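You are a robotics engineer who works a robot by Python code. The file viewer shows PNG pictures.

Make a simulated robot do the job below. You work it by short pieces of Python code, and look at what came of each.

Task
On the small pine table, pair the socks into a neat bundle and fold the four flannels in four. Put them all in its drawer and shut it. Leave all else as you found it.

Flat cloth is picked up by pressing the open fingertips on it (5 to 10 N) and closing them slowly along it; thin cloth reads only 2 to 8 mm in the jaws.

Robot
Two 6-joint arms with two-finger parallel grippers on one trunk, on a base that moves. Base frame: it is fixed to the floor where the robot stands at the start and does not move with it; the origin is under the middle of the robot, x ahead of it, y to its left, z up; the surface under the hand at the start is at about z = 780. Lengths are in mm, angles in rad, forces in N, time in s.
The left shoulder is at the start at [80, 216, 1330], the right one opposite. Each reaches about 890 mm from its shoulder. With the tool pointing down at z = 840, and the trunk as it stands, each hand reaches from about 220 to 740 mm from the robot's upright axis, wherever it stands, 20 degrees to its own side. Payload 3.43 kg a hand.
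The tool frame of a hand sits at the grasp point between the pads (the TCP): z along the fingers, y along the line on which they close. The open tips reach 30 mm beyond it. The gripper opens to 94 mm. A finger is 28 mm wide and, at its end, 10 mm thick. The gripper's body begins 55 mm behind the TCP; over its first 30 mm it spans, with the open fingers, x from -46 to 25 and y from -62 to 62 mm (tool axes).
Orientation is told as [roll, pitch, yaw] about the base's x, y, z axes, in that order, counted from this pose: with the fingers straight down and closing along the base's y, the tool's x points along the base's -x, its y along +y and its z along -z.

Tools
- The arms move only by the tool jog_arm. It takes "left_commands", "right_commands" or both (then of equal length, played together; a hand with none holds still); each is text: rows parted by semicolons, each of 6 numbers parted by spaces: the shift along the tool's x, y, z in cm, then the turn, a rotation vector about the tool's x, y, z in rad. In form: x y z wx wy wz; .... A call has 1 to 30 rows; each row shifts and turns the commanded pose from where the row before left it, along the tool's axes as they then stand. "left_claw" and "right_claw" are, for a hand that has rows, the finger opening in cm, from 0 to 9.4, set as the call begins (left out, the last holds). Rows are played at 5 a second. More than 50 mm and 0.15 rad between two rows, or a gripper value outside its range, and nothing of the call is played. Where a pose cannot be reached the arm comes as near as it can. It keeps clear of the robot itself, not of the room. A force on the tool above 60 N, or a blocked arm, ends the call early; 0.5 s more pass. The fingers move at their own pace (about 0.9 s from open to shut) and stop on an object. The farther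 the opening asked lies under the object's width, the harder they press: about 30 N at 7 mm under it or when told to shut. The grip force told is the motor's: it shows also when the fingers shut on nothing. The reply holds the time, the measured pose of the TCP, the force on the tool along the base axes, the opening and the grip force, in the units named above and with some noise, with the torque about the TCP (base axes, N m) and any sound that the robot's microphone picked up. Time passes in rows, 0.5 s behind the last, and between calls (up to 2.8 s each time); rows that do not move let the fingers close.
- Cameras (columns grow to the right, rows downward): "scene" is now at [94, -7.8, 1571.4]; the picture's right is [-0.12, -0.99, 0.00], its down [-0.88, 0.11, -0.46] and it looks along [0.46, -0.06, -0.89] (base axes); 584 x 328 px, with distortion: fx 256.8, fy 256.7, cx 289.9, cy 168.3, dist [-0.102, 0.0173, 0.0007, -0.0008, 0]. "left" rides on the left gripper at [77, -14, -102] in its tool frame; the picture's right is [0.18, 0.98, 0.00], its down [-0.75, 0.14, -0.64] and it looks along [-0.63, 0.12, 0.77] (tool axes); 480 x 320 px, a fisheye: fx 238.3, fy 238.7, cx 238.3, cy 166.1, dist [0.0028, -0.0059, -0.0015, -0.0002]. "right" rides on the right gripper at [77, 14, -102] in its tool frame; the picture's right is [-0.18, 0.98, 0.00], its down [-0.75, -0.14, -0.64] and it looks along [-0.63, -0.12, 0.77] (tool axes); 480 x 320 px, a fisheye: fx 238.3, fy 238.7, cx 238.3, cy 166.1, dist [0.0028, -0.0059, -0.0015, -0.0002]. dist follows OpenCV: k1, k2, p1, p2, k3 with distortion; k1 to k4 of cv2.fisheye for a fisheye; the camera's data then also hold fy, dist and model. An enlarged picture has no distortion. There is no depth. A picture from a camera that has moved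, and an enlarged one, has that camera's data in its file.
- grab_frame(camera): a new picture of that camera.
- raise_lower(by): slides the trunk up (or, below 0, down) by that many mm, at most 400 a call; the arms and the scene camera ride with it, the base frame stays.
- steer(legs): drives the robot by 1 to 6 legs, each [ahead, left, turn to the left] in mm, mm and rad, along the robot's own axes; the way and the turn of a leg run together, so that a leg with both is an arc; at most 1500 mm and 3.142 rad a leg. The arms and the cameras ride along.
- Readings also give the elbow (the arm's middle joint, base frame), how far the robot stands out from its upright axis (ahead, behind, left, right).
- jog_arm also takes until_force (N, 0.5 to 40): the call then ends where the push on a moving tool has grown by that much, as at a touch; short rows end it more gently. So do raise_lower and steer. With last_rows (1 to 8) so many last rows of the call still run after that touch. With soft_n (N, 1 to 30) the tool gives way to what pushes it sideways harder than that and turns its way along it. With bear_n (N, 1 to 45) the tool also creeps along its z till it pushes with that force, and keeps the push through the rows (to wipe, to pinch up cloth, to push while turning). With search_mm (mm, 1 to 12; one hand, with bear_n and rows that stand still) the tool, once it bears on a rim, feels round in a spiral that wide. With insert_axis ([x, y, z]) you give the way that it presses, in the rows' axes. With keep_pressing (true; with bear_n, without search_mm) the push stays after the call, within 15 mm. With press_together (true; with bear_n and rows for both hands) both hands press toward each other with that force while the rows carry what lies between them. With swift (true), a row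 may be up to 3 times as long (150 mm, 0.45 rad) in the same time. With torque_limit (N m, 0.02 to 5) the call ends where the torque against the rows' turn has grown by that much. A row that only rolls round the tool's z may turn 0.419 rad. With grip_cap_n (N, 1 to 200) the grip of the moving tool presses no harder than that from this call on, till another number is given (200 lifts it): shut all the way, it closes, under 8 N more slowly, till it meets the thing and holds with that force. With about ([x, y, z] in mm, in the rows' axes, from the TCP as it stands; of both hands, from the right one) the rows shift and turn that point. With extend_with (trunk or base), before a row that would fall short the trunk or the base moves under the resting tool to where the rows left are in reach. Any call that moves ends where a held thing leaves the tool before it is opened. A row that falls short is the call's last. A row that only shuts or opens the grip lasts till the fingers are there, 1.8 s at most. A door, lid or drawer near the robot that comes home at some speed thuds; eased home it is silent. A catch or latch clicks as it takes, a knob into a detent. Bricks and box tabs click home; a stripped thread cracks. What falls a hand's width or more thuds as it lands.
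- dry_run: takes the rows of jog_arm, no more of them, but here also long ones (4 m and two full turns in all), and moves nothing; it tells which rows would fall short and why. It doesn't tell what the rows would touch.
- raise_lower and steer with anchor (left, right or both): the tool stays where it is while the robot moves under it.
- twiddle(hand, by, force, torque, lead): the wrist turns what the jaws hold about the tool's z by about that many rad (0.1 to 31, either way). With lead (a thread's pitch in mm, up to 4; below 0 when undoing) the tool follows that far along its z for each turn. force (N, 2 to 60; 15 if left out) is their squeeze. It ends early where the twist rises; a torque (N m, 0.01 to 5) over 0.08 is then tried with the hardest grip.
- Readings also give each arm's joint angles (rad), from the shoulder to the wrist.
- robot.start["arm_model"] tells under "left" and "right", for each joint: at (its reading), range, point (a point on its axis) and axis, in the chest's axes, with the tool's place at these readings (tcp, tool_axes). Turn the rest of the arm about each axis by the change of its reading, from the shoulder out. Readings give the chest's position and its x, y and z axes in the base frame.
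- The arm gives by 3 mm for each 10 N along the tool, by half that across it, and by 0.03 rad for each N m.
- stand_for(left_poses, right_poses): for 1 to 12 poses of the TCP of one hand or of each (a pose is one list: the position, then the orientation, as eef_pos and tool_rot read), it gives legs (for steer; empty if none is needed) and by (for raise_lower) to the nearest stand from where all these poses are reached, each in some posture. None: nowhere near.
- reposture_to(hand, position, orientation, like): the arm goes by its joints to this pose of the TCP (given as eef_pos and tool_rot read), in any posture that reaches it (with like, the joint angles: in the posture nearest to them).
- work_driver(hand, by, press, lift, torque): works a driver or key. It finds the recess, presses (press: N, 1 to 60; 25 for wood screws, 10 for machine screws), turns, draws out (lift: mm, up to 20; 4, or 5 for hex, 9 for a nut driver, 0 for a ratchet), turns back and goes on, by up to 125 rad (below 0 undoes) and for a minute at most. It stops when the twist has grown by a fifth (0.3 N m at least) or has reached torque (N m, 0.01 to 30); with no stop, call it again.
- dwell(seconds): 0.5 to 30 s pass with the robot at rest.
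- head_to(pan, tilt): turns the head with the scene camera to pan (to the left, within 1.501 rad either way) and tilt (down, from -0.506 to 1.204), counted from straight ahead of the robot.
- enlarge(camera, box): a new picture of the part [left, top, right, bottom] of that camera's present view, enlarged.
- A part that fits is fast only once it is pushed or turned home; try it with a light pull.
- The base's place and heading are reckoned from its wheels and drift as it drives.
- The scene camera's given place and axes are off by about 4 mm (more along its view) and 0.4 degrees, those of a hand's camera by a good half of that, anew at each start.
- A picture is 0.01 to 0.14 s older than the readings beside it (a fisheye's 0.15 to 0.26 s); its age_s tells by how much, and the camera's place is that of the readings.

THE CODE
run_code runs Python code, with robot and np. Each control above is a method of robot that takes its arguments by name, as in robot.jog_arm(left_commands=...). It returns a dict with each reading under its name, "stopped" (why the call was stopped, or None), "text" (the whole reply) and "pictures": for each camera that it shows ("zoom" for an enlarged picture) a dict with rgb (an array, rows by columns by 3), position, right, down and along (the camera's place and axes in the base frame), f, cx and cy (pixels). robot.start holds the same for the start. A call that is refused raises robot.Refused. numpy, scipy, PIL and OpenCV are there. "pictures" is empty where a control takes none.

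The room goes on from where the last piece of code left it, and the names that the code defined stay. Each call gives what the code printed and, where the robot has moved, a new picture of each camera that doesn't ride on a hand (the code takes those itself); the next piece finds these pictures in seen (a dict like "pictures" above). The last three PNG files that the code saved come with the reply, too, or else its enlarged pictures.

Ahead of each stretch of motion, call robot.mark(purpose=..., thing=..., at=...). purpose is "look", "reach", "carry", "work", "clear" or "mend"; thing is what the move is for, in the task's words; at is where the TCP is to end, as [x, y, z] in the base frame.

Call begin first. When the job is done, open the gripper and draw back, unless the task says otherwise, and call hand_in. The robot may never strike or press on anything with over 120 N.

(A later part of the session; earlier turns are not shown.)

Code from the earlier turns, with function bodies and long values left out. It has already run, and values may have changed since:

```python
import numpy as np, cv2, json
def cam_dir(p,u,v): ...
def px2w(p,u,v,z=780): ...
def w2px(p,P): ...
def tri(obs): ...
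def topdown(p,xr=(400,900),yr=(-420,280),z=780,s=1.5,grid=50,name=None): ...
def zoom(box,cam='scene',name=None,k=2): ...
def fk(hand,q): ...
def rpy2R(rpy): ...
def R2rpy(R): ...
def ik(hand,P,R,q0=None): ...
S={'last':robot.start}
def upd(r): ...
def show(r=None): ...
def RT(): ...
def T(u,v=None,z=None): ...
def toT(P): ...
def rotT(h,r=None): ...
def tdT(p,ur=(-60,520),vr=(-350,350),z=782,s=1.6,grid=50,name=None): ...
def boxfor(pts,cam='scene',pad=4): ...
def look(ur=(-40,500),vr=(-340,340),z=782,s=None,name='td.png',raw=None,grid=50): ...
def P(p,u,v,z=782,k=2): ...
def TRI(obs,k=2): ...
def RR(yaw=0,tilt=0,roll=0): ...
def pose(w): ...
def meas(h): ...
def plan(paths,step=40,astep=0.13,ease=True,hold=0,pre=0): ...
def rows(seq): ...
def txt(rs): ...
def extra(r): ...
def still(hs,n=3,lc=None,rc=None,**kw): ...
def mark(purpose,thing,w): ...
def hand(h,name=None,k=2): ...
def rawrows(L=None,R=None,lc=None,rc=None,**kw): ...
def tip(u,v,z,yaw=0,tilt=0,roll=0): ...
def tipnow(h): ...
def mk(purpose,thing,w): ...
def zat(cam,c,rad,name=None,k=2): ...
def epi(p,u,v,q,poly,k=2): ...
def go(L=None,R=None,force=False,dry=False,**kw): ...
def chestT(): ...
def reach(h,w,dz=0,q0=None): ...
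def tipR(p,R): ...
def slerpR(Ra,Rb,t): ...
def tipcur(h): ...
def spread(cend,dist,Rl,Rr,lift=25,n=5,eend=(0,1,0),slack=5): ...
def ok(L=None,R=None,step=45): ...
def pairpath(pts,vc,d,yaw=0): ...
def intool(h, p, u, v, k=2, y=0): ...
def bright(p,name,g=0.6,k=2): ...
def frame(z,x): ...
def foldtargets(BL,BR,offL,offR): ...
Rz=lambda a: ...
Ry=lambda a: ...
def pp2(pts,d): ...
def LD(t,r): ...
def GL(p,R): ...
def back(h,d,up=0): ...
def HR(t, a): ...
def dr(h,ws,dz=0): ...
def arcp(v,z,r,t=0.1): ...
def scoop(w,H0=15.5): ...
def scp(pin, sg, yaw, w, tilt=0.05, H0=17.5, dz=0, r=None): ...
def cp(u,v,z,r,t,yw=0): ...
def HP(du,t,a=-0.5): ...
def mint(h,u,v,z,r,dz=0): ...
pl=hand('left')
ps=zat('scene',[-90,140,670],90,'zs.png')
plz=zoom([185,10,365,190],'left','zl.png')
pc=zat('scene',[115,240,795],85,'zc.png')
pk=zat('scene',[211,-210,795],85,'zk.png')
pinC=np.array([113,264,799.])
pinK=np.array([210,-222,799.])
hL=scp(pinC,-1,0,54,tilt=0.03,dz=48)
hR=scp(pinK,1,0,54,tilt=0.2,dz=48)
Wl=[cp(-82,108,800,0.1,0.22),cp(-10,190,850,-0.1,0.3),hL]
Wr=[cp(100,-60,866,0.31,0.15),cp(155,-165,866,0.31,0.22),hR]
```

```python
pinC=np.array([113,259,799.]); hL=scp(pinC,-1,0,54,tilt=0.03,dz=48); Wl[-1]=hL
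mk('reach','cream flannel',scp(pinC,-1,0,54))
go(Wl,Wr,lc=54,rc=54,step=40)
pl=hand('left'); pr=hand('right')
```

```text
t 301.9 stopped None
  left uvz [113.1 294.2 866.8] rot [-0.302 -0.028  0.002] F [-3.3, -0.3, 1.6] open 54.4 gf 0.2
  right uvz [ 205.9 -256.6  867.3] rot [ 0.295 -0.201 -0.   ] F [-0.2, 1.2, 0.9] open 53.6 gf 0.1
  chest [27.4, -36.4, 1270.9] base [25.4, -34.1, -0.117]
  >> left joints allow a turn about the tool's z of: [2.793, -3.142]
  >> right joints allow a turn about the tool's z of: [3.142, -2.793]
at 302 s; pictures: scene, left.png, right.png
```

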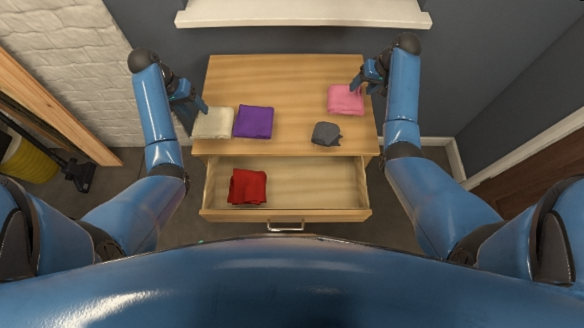

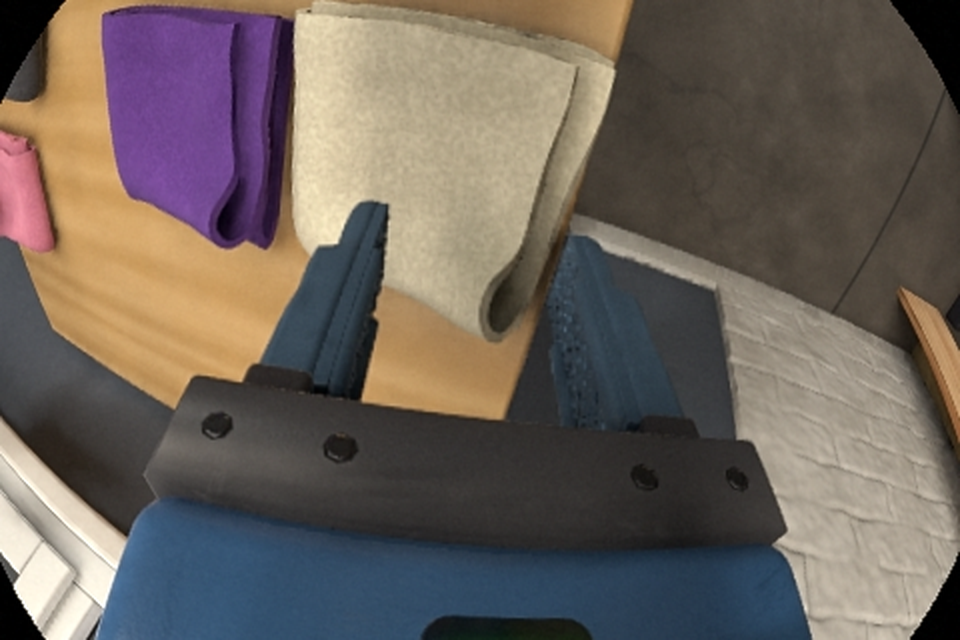

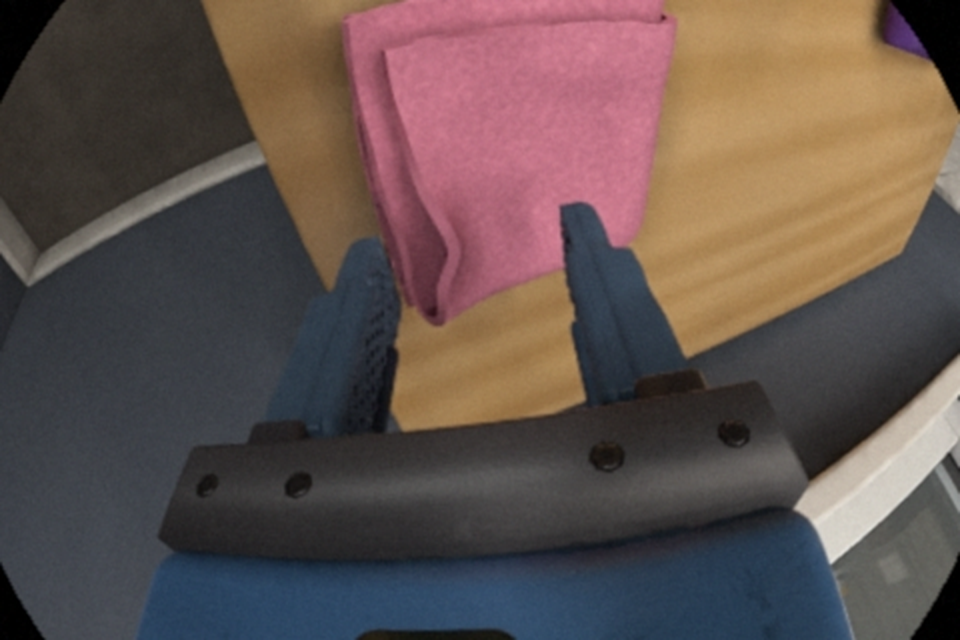

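```python
plz=zoom([210,15,370,175],'left','zl.png'); prz=zoom([130,0,300,170],'right','zr.png'); ps=zat('scene',[-85,135,670],85,'zs.png'); bright(ps,'zs.png',0.7)
```

```text
at 302 s; pictures: zl.png, zr.png, zs.png
```

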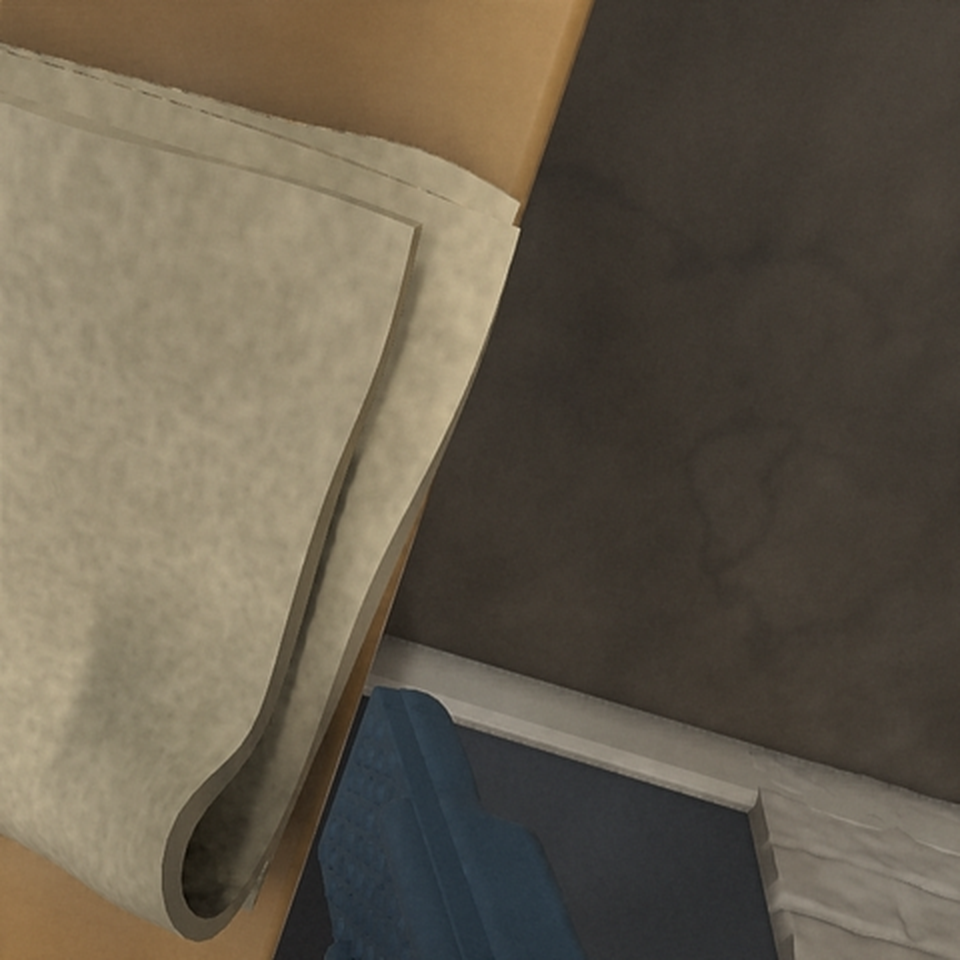

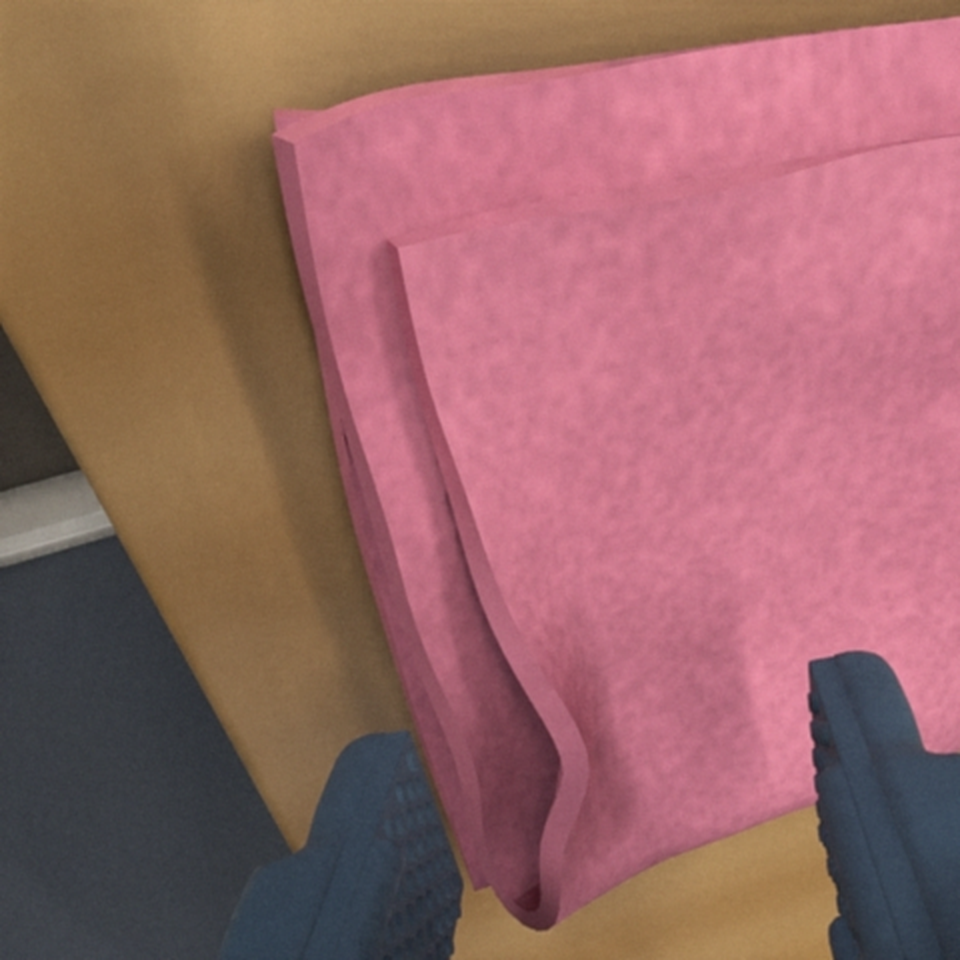

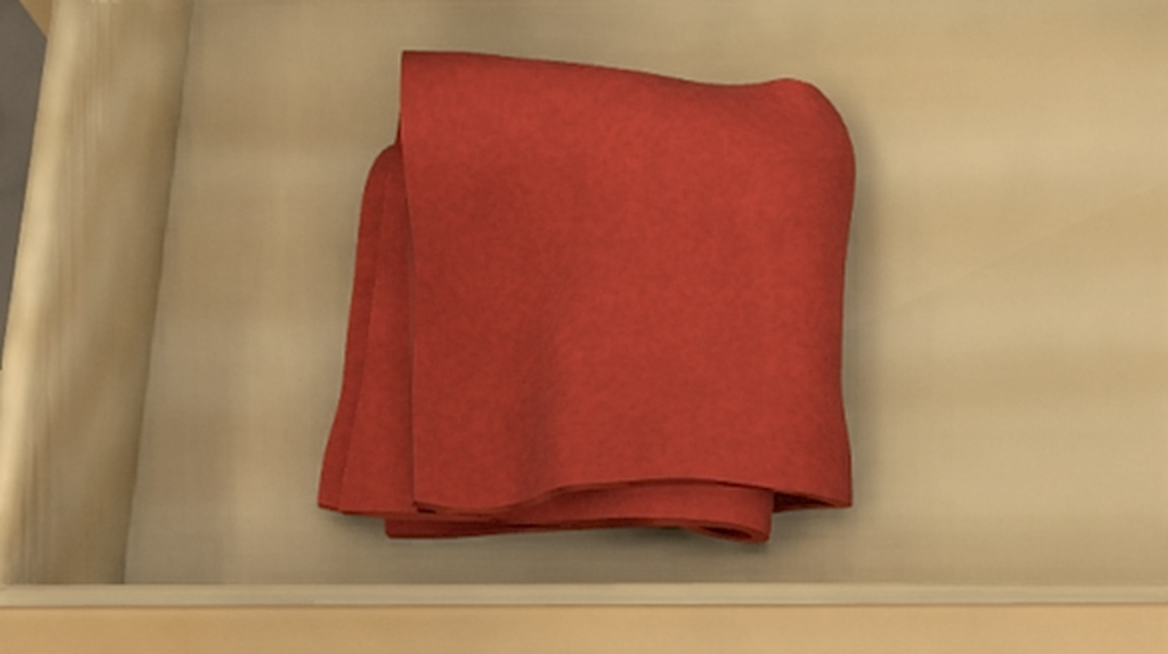

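```python
print('cream L3',P(plz,470,380,796),P(plz,420,495,796),P(plz,370,590,796),'L4',P(plz,345,455,801),P(plz,310,560,801),'table',P(plz,560,100,778),P(plz,300,890,778))
print('pink',P(prz,290,240,793),P(prz,350,510,790),P(prz,400,690,790),'L4',P(prz,450,480,803),P(prz,520,650,808),'near',P(prz,275,110,790),'far',P(prz,540,928,808))
go([scp(pinC,-1,0,54,tilt=0.02,dz=5),scp(pinC,-1,0,54,tilt=0.02,dz=0)],None,step=18,hold=1)
print(tipnow('left')); pa=hand('left','a.png')
pinC2=pinC+[0,0,-2]
go([scp(pinC2,-1,0,40,tilt=0.02,H0=15.5,dz=0)],None,lc=40,step=20,astep=0.145)
print(tipnow('left')); pl=hand('left')
```

```text
cream L3 [ 69.  310.1 796. ] [ 85.6 308.7 796. ] [101.6 306.1 796. ] L4 [ 81.6 296.7 801. ] [ 97.9 296.  801. ] table [ 37.8 309.2 778. ] [176.6 311.5 778. ]
pink [ 150.5 -270.2  793. ] [ 187.  -274.2  790. ] [ 220.9 -276.3  790. ] L4 [ 180.7 -259.   803. ] [ 208.1 -255.4  808. ] near [ 138.2 -267.   790. ] far [ 274.9 -265.   808. ]
t 303.2 stopped None
  left uvz [113.4 294.4 819.5] rot [-0.302 -0.019  0.002] F [-0.5, 1.5, 4.0] open 54.4 gf 0.3
  right uvz [ 205.8 -256.6  867.2] rot [ 0.295 -0.201 -0.   ] F [0.0, 1.1, 0.9] open 53.6 gf 0.1
  chest [27.5, -36.5, 1270.9] base [25.4, -34.1, -0.117]
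  >> left joints allow a turn about the tool's z of: [2.793, -3.142]
[114.  285.4 790.9]
t 304.0 stopped None
  left uvz [113.9 288.6 818.5] rot [-0.346 -0.017  0.002] F [0.5, 3.0, 4.8] open 38.2 gf 1.2
  right uvz [ 205.7 -256.7  867.2] rot [ 0.295 -0.201 -0.   ] F [0.0, 1.1, 0.9] open 53.6 gf 0.1
  chest [27.2, -36.7, 1270.9] base [25.4, -34.1, -0.117]
  >> left joints allow a turn about the tool's z of: [2.793, -3.142]
[114.4 278.4 790.3]
at 304 s; pictures: scene, a.png, left.png
```

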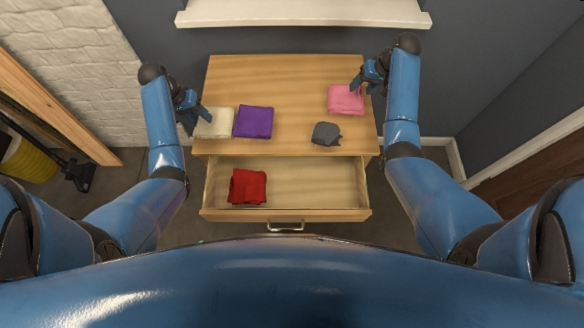

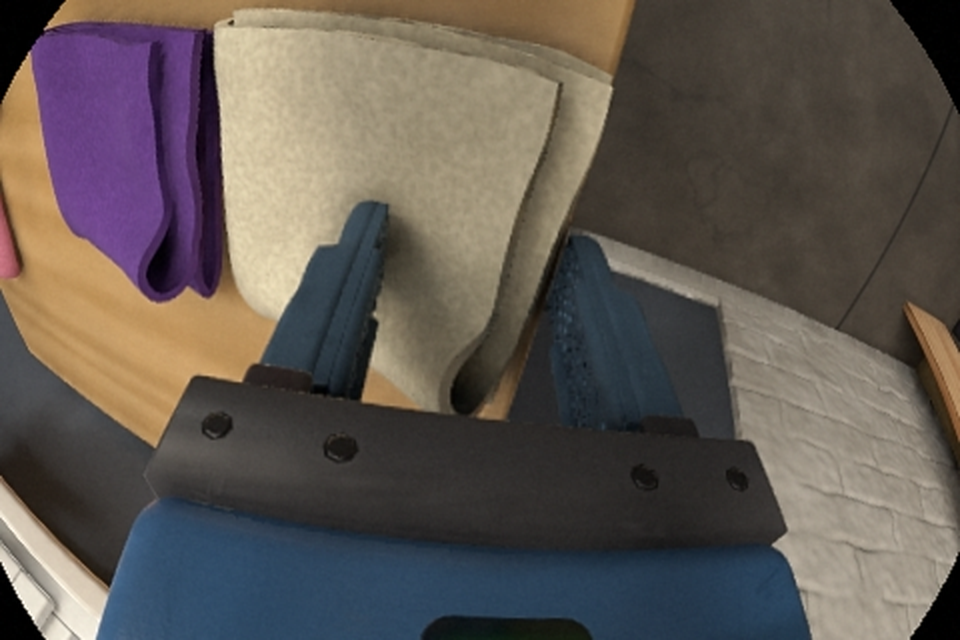

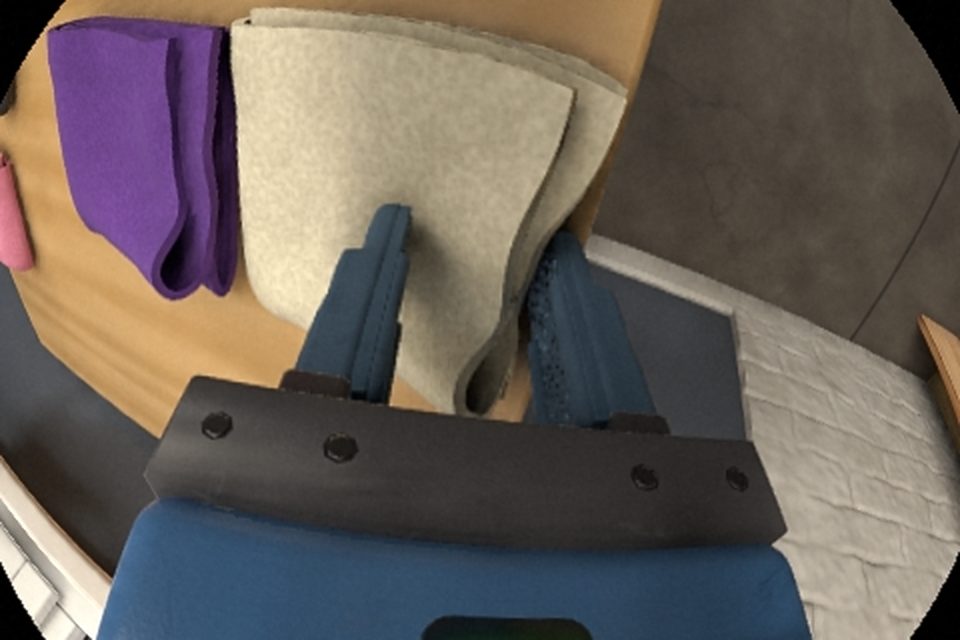

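```python
go([scp(pinC2,-1,0,27,tilt=0.02,H0=15.5,dz=-0.5)],None,lc=28,step=20,astep=0.148)
print(tipnow('left')); pl=hand('left'); plz=zoom([190,30,330,170],'left','zl.png')
```

```text
t 304.8 stopped None
  left uvz [113.7 287.5 818.3] rot [-0.485 -0.023  0.002] F [0.1, 6.6, 5.9] open 28.4 gf 1.5
  right uvz [ 205.4 -256.   867.7] rot [ 0.295 -0.202  0.   ] F [0.4, 0.1, 0.5] open 53.6 gf 0.0
  chest [26.7, -36.0, 1270.9] base [25.4, -34.0, -0.117]
  >> left joints allow a turn about the tool's z of: [2.793, -3.142]
[114.4 273.6 791.8]
at 305 s; pictures: scene, left.png, zl.png
```

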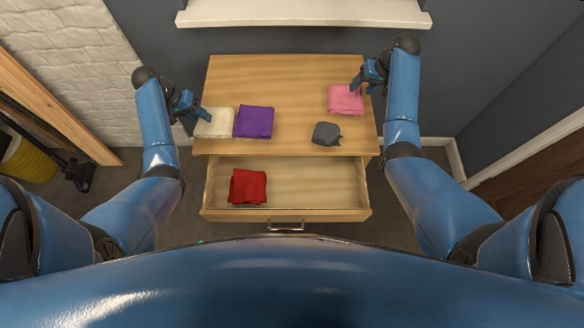

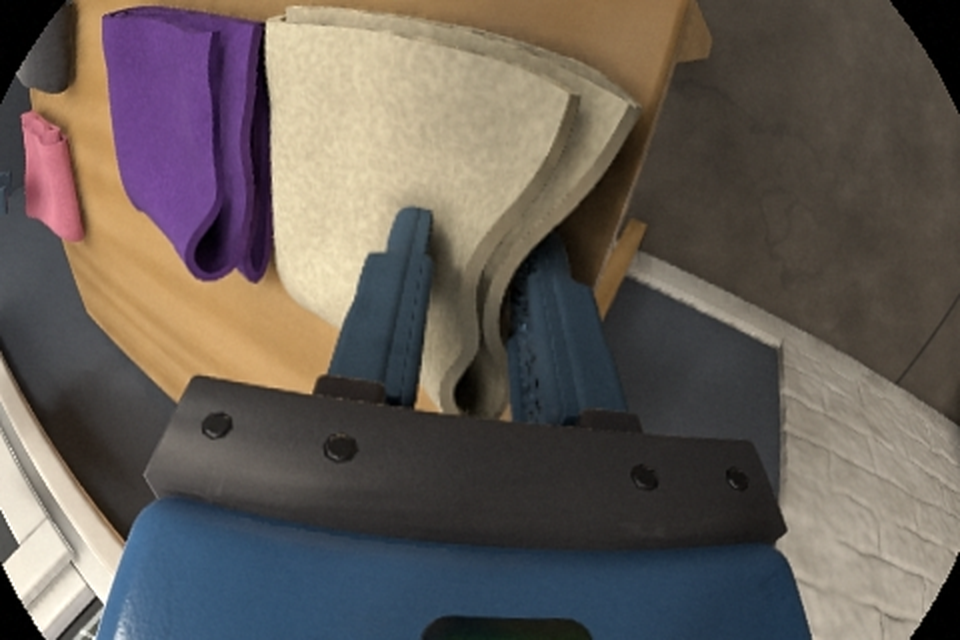

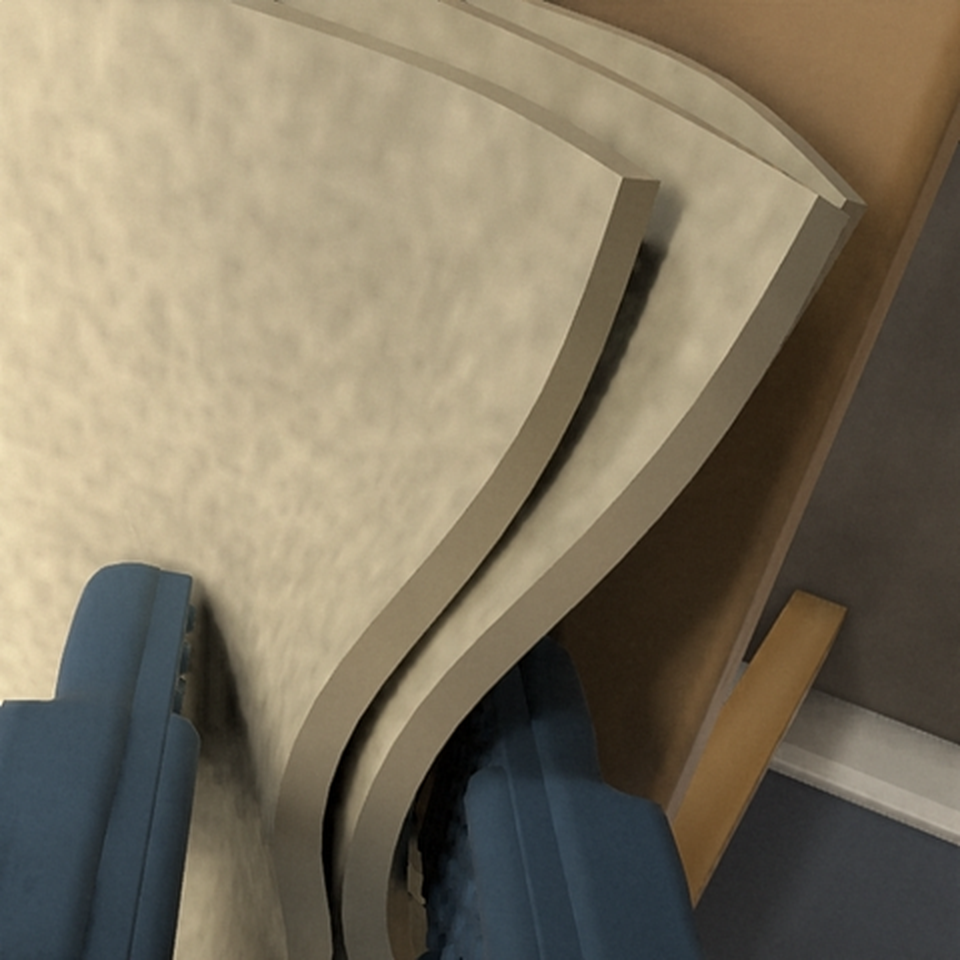

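```python
go([scp(pinC2,-1,0,18,tilt=0.02,r=0.63,dz=-0.5)],None,lc=0,step=20,astep=0.148,hold=3)
print(tipnow('left')); pl=hand('left'); plz=zoom([190,30,330,170],'left','zl.png')
```

```text
t 306.5 stopped None
  left uvz [113.4 284.4 815.6] rot [-0.634 -0.018  0.002] F [-2.2, 2.8, 3.3] open 10.4 gf 26.9
  right uvz [ 205.8 -256.5  867.4] rot [ 0.295 -0.201 -0.   ] F [-0.6, -1.3, 0.4] open 53.6 gf 0.0
  chest [27.3, -36.4, 1270.9] base [25.4, -34.1, -0.117]
  >> left joints allow a turn about the tool's z of: [2.618, -3.142]
[113.8 266.6 791.4]
at 307 s; pictures: scene, left.png, zl.png
```

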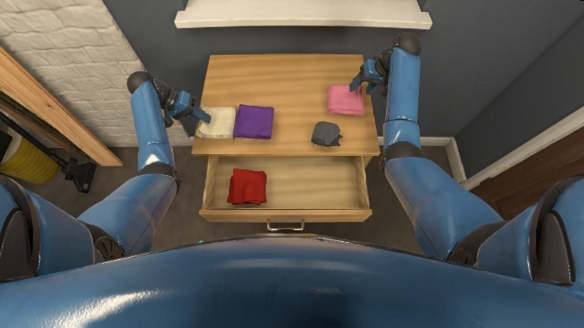

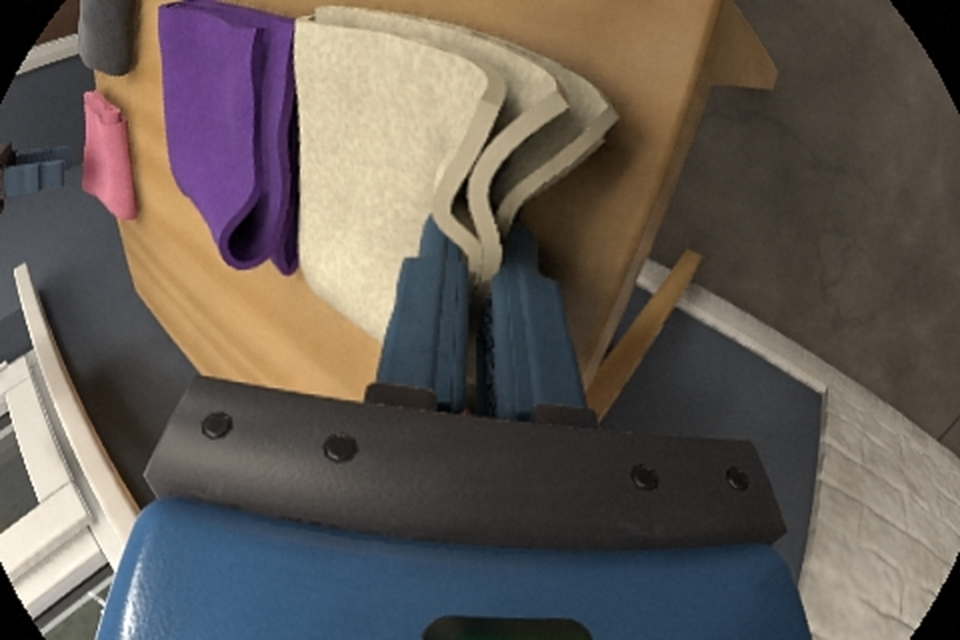

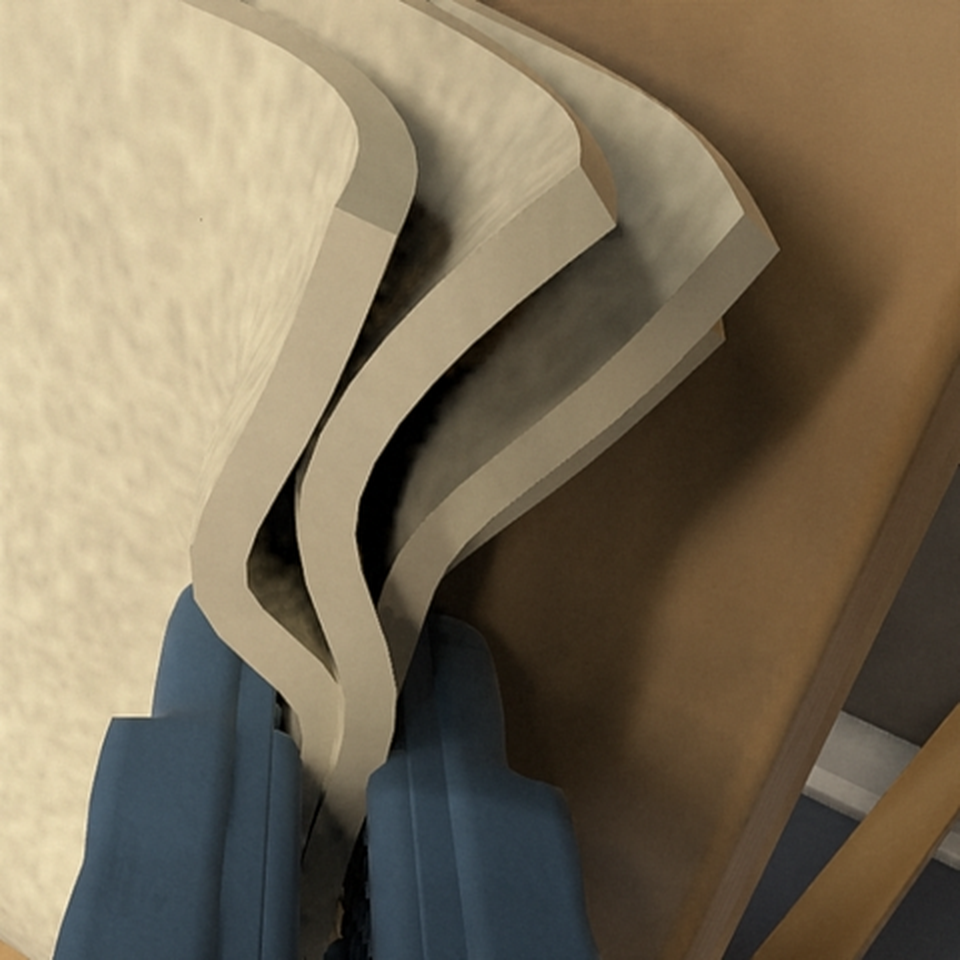

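```python
for (u,v,z,r) in [(110,245,870,-0.4),(90,230,905,-0.35),(0,215,900,-0.35),(-60,170,885,-0.35),(-95,80,850,-0.3),(-95,-20,825,-0.2),(-92,-95,795,-0.1)]:
    print(u,v,z,r,mint('left',u,v,z,r))
Wl=[cp(113,260,828,-0.54,0.04),cp(111,245,870,-0.42,0.12),cp(95,232,903,-0.35,0.28)]
print(dr('left',Wl))
```

```text
110 245 870 -0.4 0.2
90 230 905 -0.35 0.35
0 215 900 -0.35 0.45
-60 170 885 -0.35 0.4
-95 80 850 -0.3 0.2
-95 -20 825 -0.2 0.1
-92 -95 795 -0.1 0.0
every row is in reach
at 307 s; pictures: scene
```

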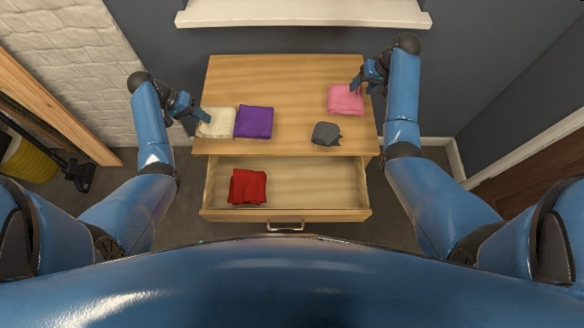

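```python
Wl=[cp(113,260,828,-0.54,0.04),cp(111,246,870,-0.44,0.18),cp(88,234,902,-0.38,0.34)]
mk('carry','cream flannel',cp(-91,5,672,-0.5,0))
go(Wl,None,step=26,hold=1)
pl=hand('left'); ps=zat('scene',[90,210,850],110,'zs.png')
```

```text
t 308.4 stopped None
  left uvz [ 79.9 245.4 927.5] rot [-0.384 -0.337  0.004] F [-1.0, -0.4, 0.2] open 10.1 gf 25.1
  right uvz [ 206.1 -256.6  867.1] rot [ 0.295 -0.201 -0.   ] F [-0.8, -1.5, 1.0] open 53.6 gf 0.0
  chest [27.8, -36.4, 1270.9] base [25.4, -34.1, -0.117]
  >> left joints allow a turn about the tool's z of: [2.793, -2.967]
at 310 s; pictures: scene, left.png, zs.png
```

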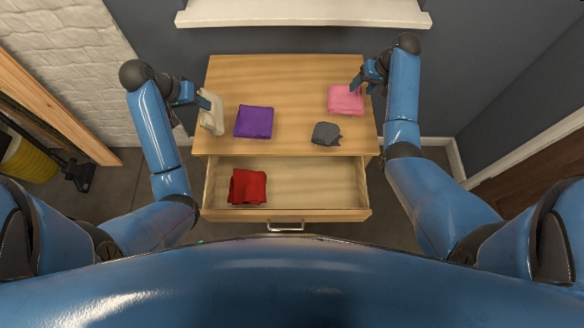

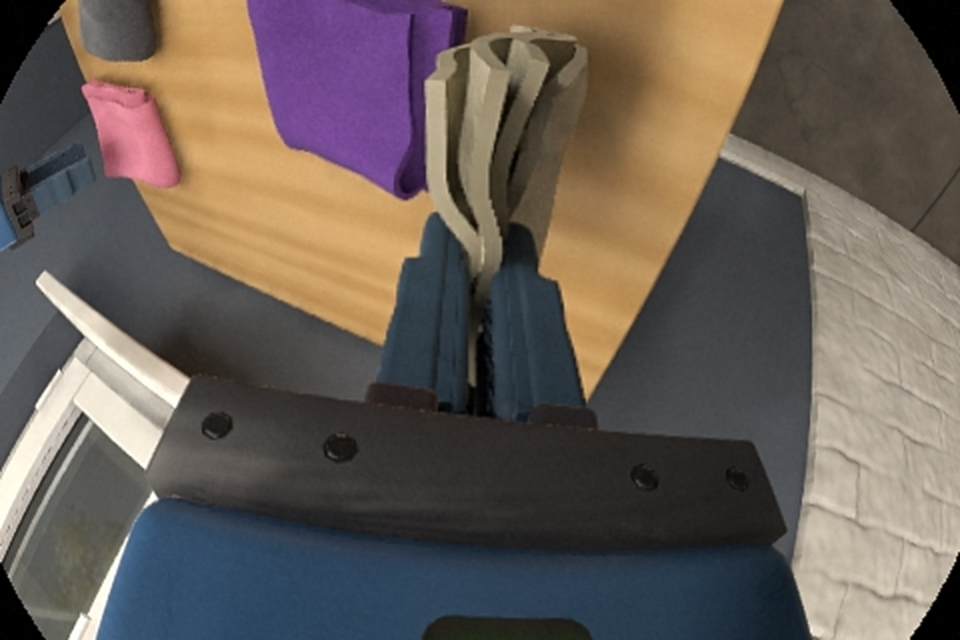

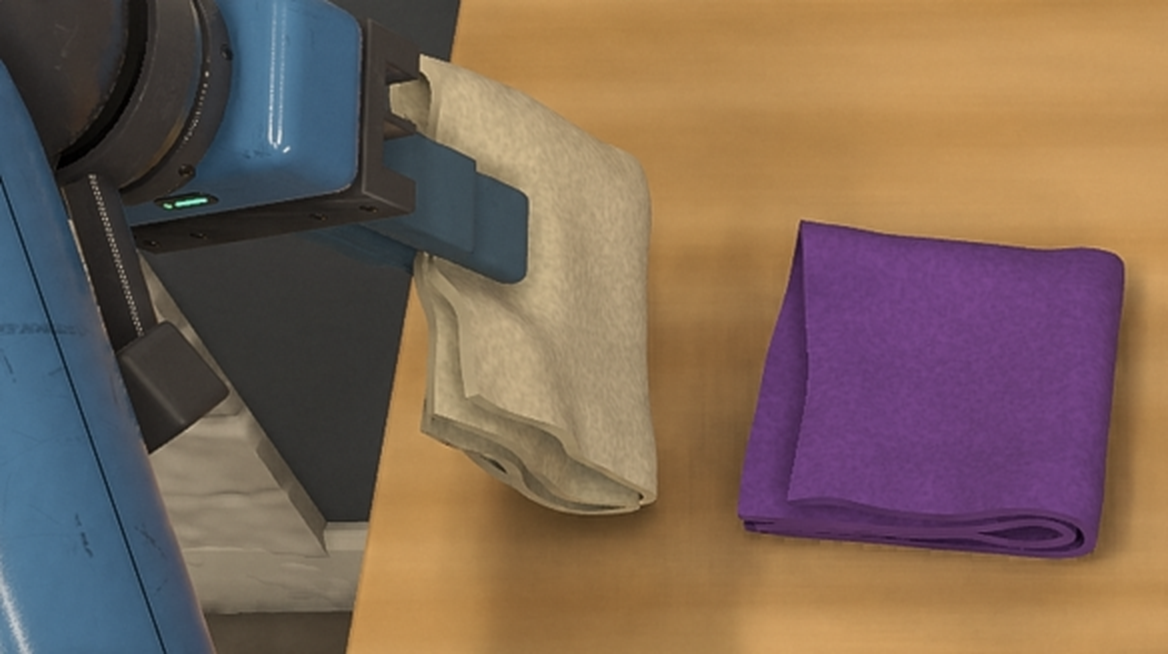

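```python
Wl=[cp(0,224,900,-0.37,0.47),cp(-75,178,882,-0.35,0.43),cp(-103,80,850,-0.3,0.25),cp(-98,-25,820,-0.22,0.11),cp(-91,-100,778,-0.2,0.0)]
print(dr('left',Wl))
go(Wl,None,step=34,hold=1)
pl=hand('left'); ps=zat('scene',[-90,-60,700],120,'zs.png')
```

```text
every row is in reach
t 313.5 stopped None
  left uvz [-89.9 -93.3 807.6] rot [-0.201 -0.004 -0.004] F [-3.1, 0.9, 0.8] open 10.1 gf 25.4
  right uvz [ 205.8 -256.4  867.2] rot [ 0.295 -0.201 -0.   ] F [-1.4, -1.2, 0.4] open 53.6 gf 0.0
  chest [27.5, -36.4, 1270.9] base [25.4, -34.1, -0.117]
  >> left joints allow a turn about the tool's z of: [3.665, -2.094]
at 314 s; pictures: scene, left.png, zs.png
```

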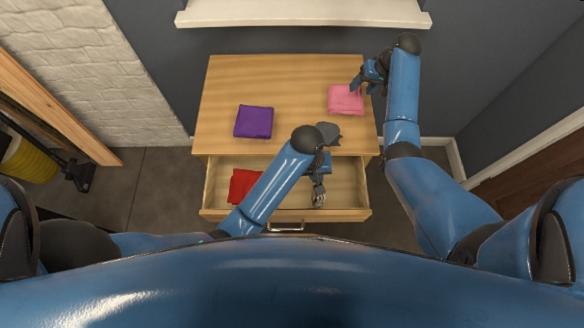

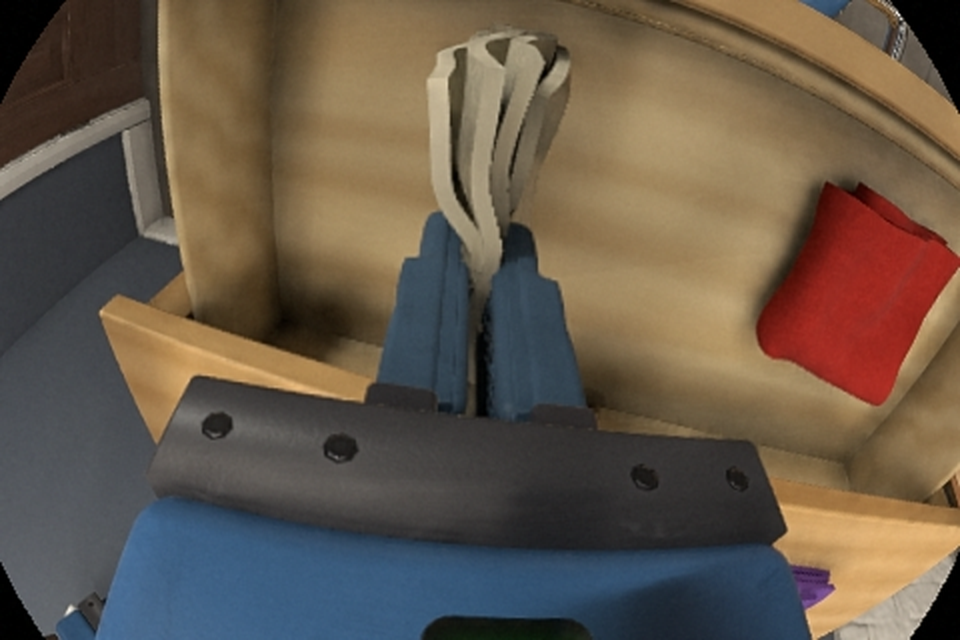

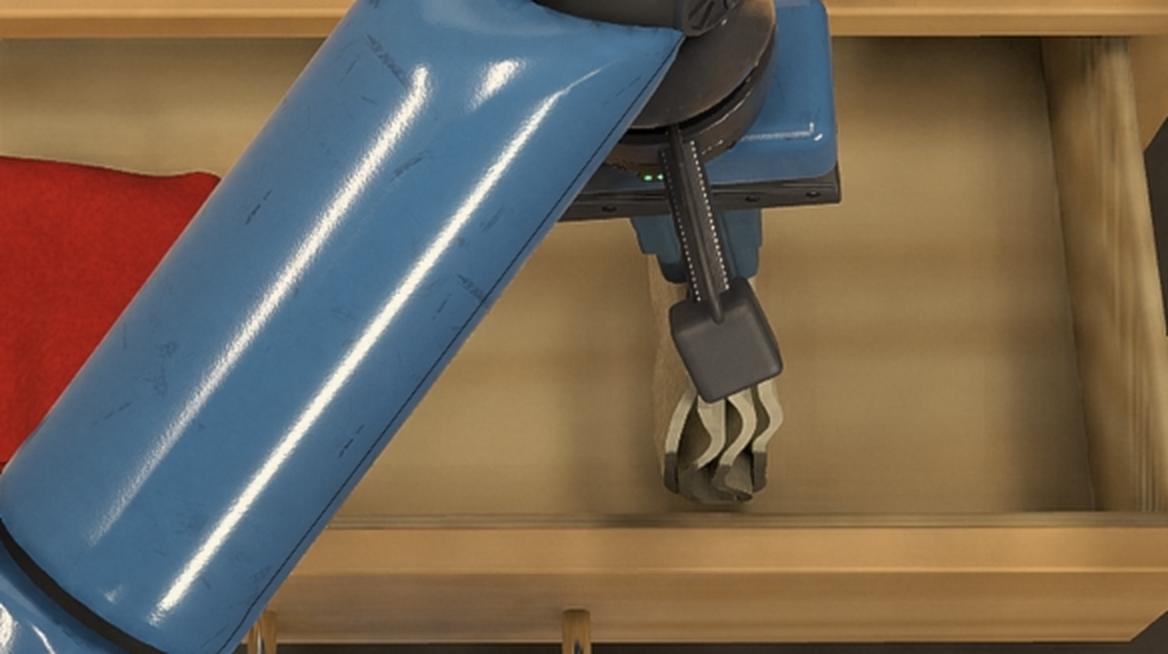

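```python
plr=zoom([370,80,480,210],'left','zl.png'); psr=zat('scene',[-85,135,670],85,'zs0.png')
Wl=[cp(-88,-101,758,-0.22,0),cp(-87,-84,742,-0.28,0),cp(-86,-54,716,-0.37,0),cp(-86,-25,691,-0.46,0),cp(-86,-9,673,-0.52,0)]
go(Wl,None,step=18,hold=2)
print(tipnow('left'),S['last']['left_mean force'])
pl=hand('left'); ps=zat('scene',[-90,-30,680],100,'zs.png')
```

```text
t 316.3 stopped None
  left uvz [-85.1   6.6 699.2] rot [-0.52   0.002  0.002] F [-2.3, 0.4, 3.2] open 10.1 gf 25.6
  right uvz [ 205.8 -256.7  867.2] rot [ 0.295 -0.201 -0.   ] F [-1.4, -1.3, 0.3] open 53.6 gf 0.1
  chest [27.3, -36.6, 1270.9] base [25.4, -34.1, -0.117]
  >> left joints allow a turn about the tool's z of: [3.142, -2.618]
[-85.1  -8.3 673.2] [-2.45, 0.44, 2.5]
at 316 s; pictures: scene, zs0.png, left.png, zs.png
```

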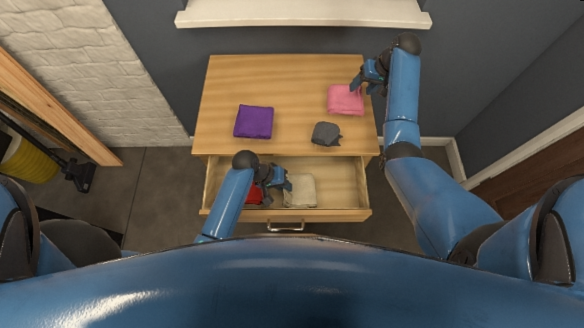

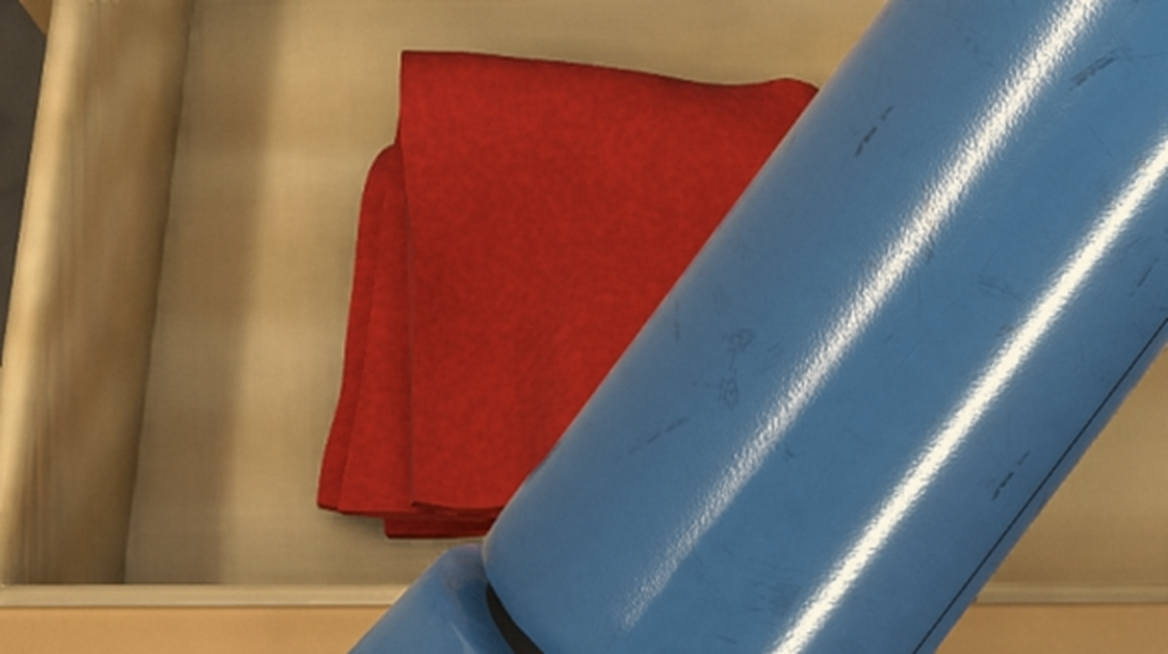

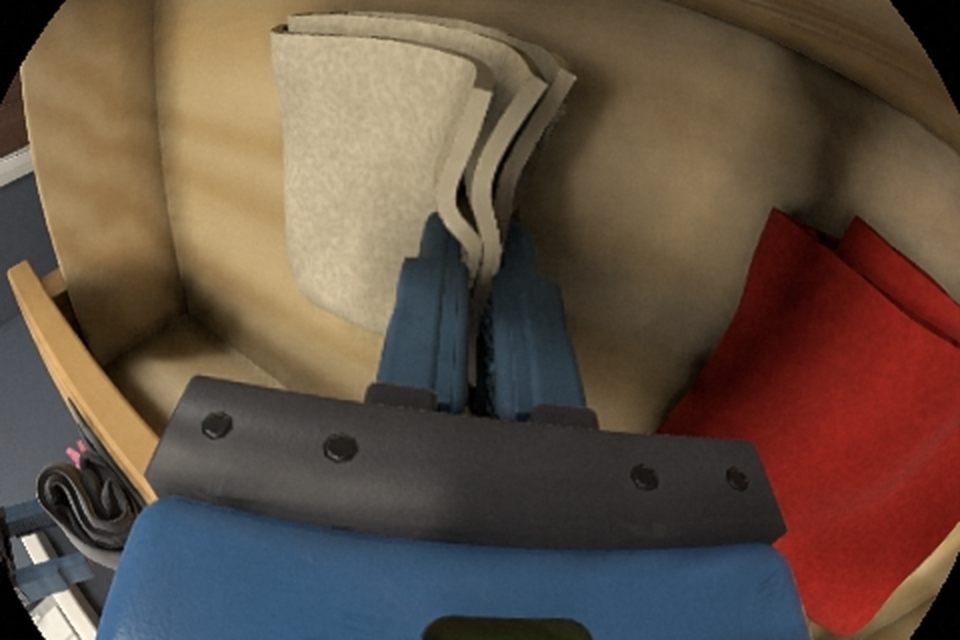

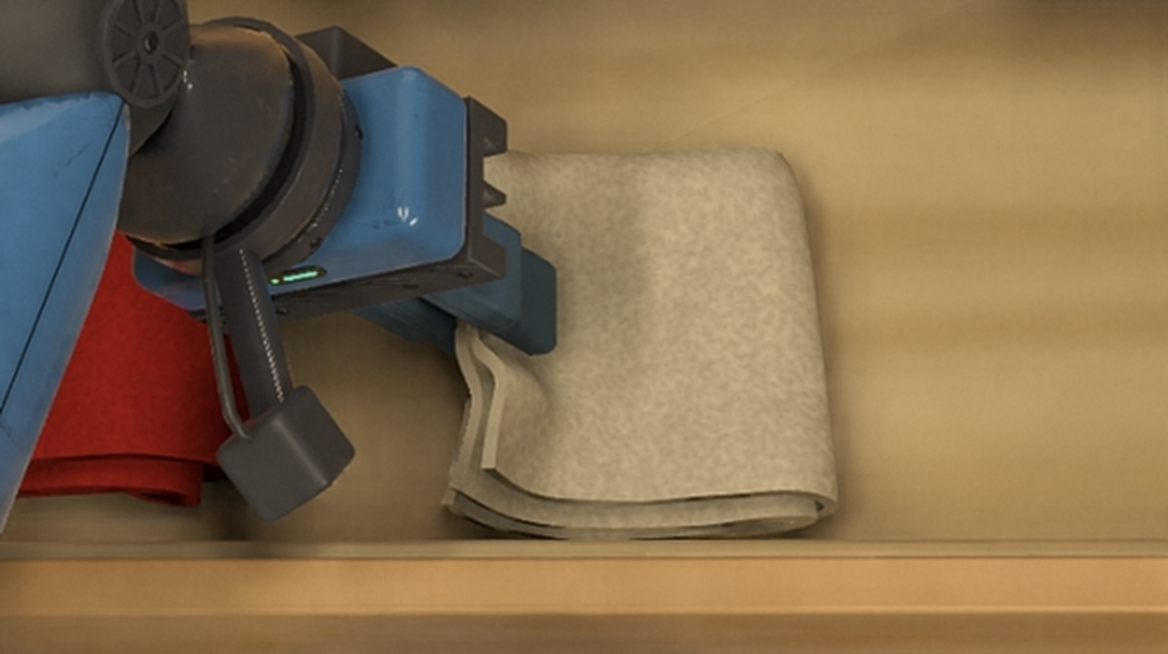

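```python
print('red h',TRI([(psr,402,51),(plr,0,0)]) if False else '')
pinD=np.array([-85.5,-13,675.])
mk('clear','cream flannel',scp(pinD,-1,0,50,r=0.25,dz=60))
go([scp(pinD,-1,0,28,tilt=0,r=0.42)],None,lc=28,step=20,astep=0.145,quiet=True)
go([scp(pinD,-1,0,54,tilt=0,r=0.28)],None,lc=54,step=20,astep=0.145)
pa=hand('left','a.png')
go([scp(pinD+[0,3,0],-1,0,54,tilt=0,r=0.28,dz=25),scp(pinD+[0,15,0],-1,0,54,tilt=0.0,r=0.28,dz=75)],None,step=28)
pl=hand('left'); ps=zat('scene',[-90,-30,680],100,'zs.png')
```

```text
red h 
t 317.9 stopped None
  left uvz [-84.4  22.4 696.4] rot [-0.283  0.002  0.002] F [-2.0, 0.9, 1.6] open 54.0 gf 0.1
  right uvz [ 205.9 -256.5  867.2] rot [ 0.295 -0.201 -0.   ] F [-1.5, -1.2, 0.4] open 53.6 gf 0.1
  chest [27.5, -36.4, 1270.8] base [25.4, -34.1, -0.117]
  >> left joints allow a turn about the tool's z of: [3.316, -2.618]
t 319.1 stopped None
  left uvz [-84.5  37.4 771.2] rot [-0.283  0.     0.002] F [-1.8, 1.4, 0.5] open 54.0 gf 0.1
  right uvz [ 205.9 -256.6  867.1] rot [ 0.295 -0.201 -0.   ] F [-1.6, -1.1, 0.3] open 53.6 gf 0.1
  chest [27.5, -36.5, 1270.8] base [25.4, -34.1, -0.117]
  >> left joints allow a turn about the tool's z of: [3.316, -2.443]
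at 319 s; pictures: scene, a.png, left.png, zs.png
```

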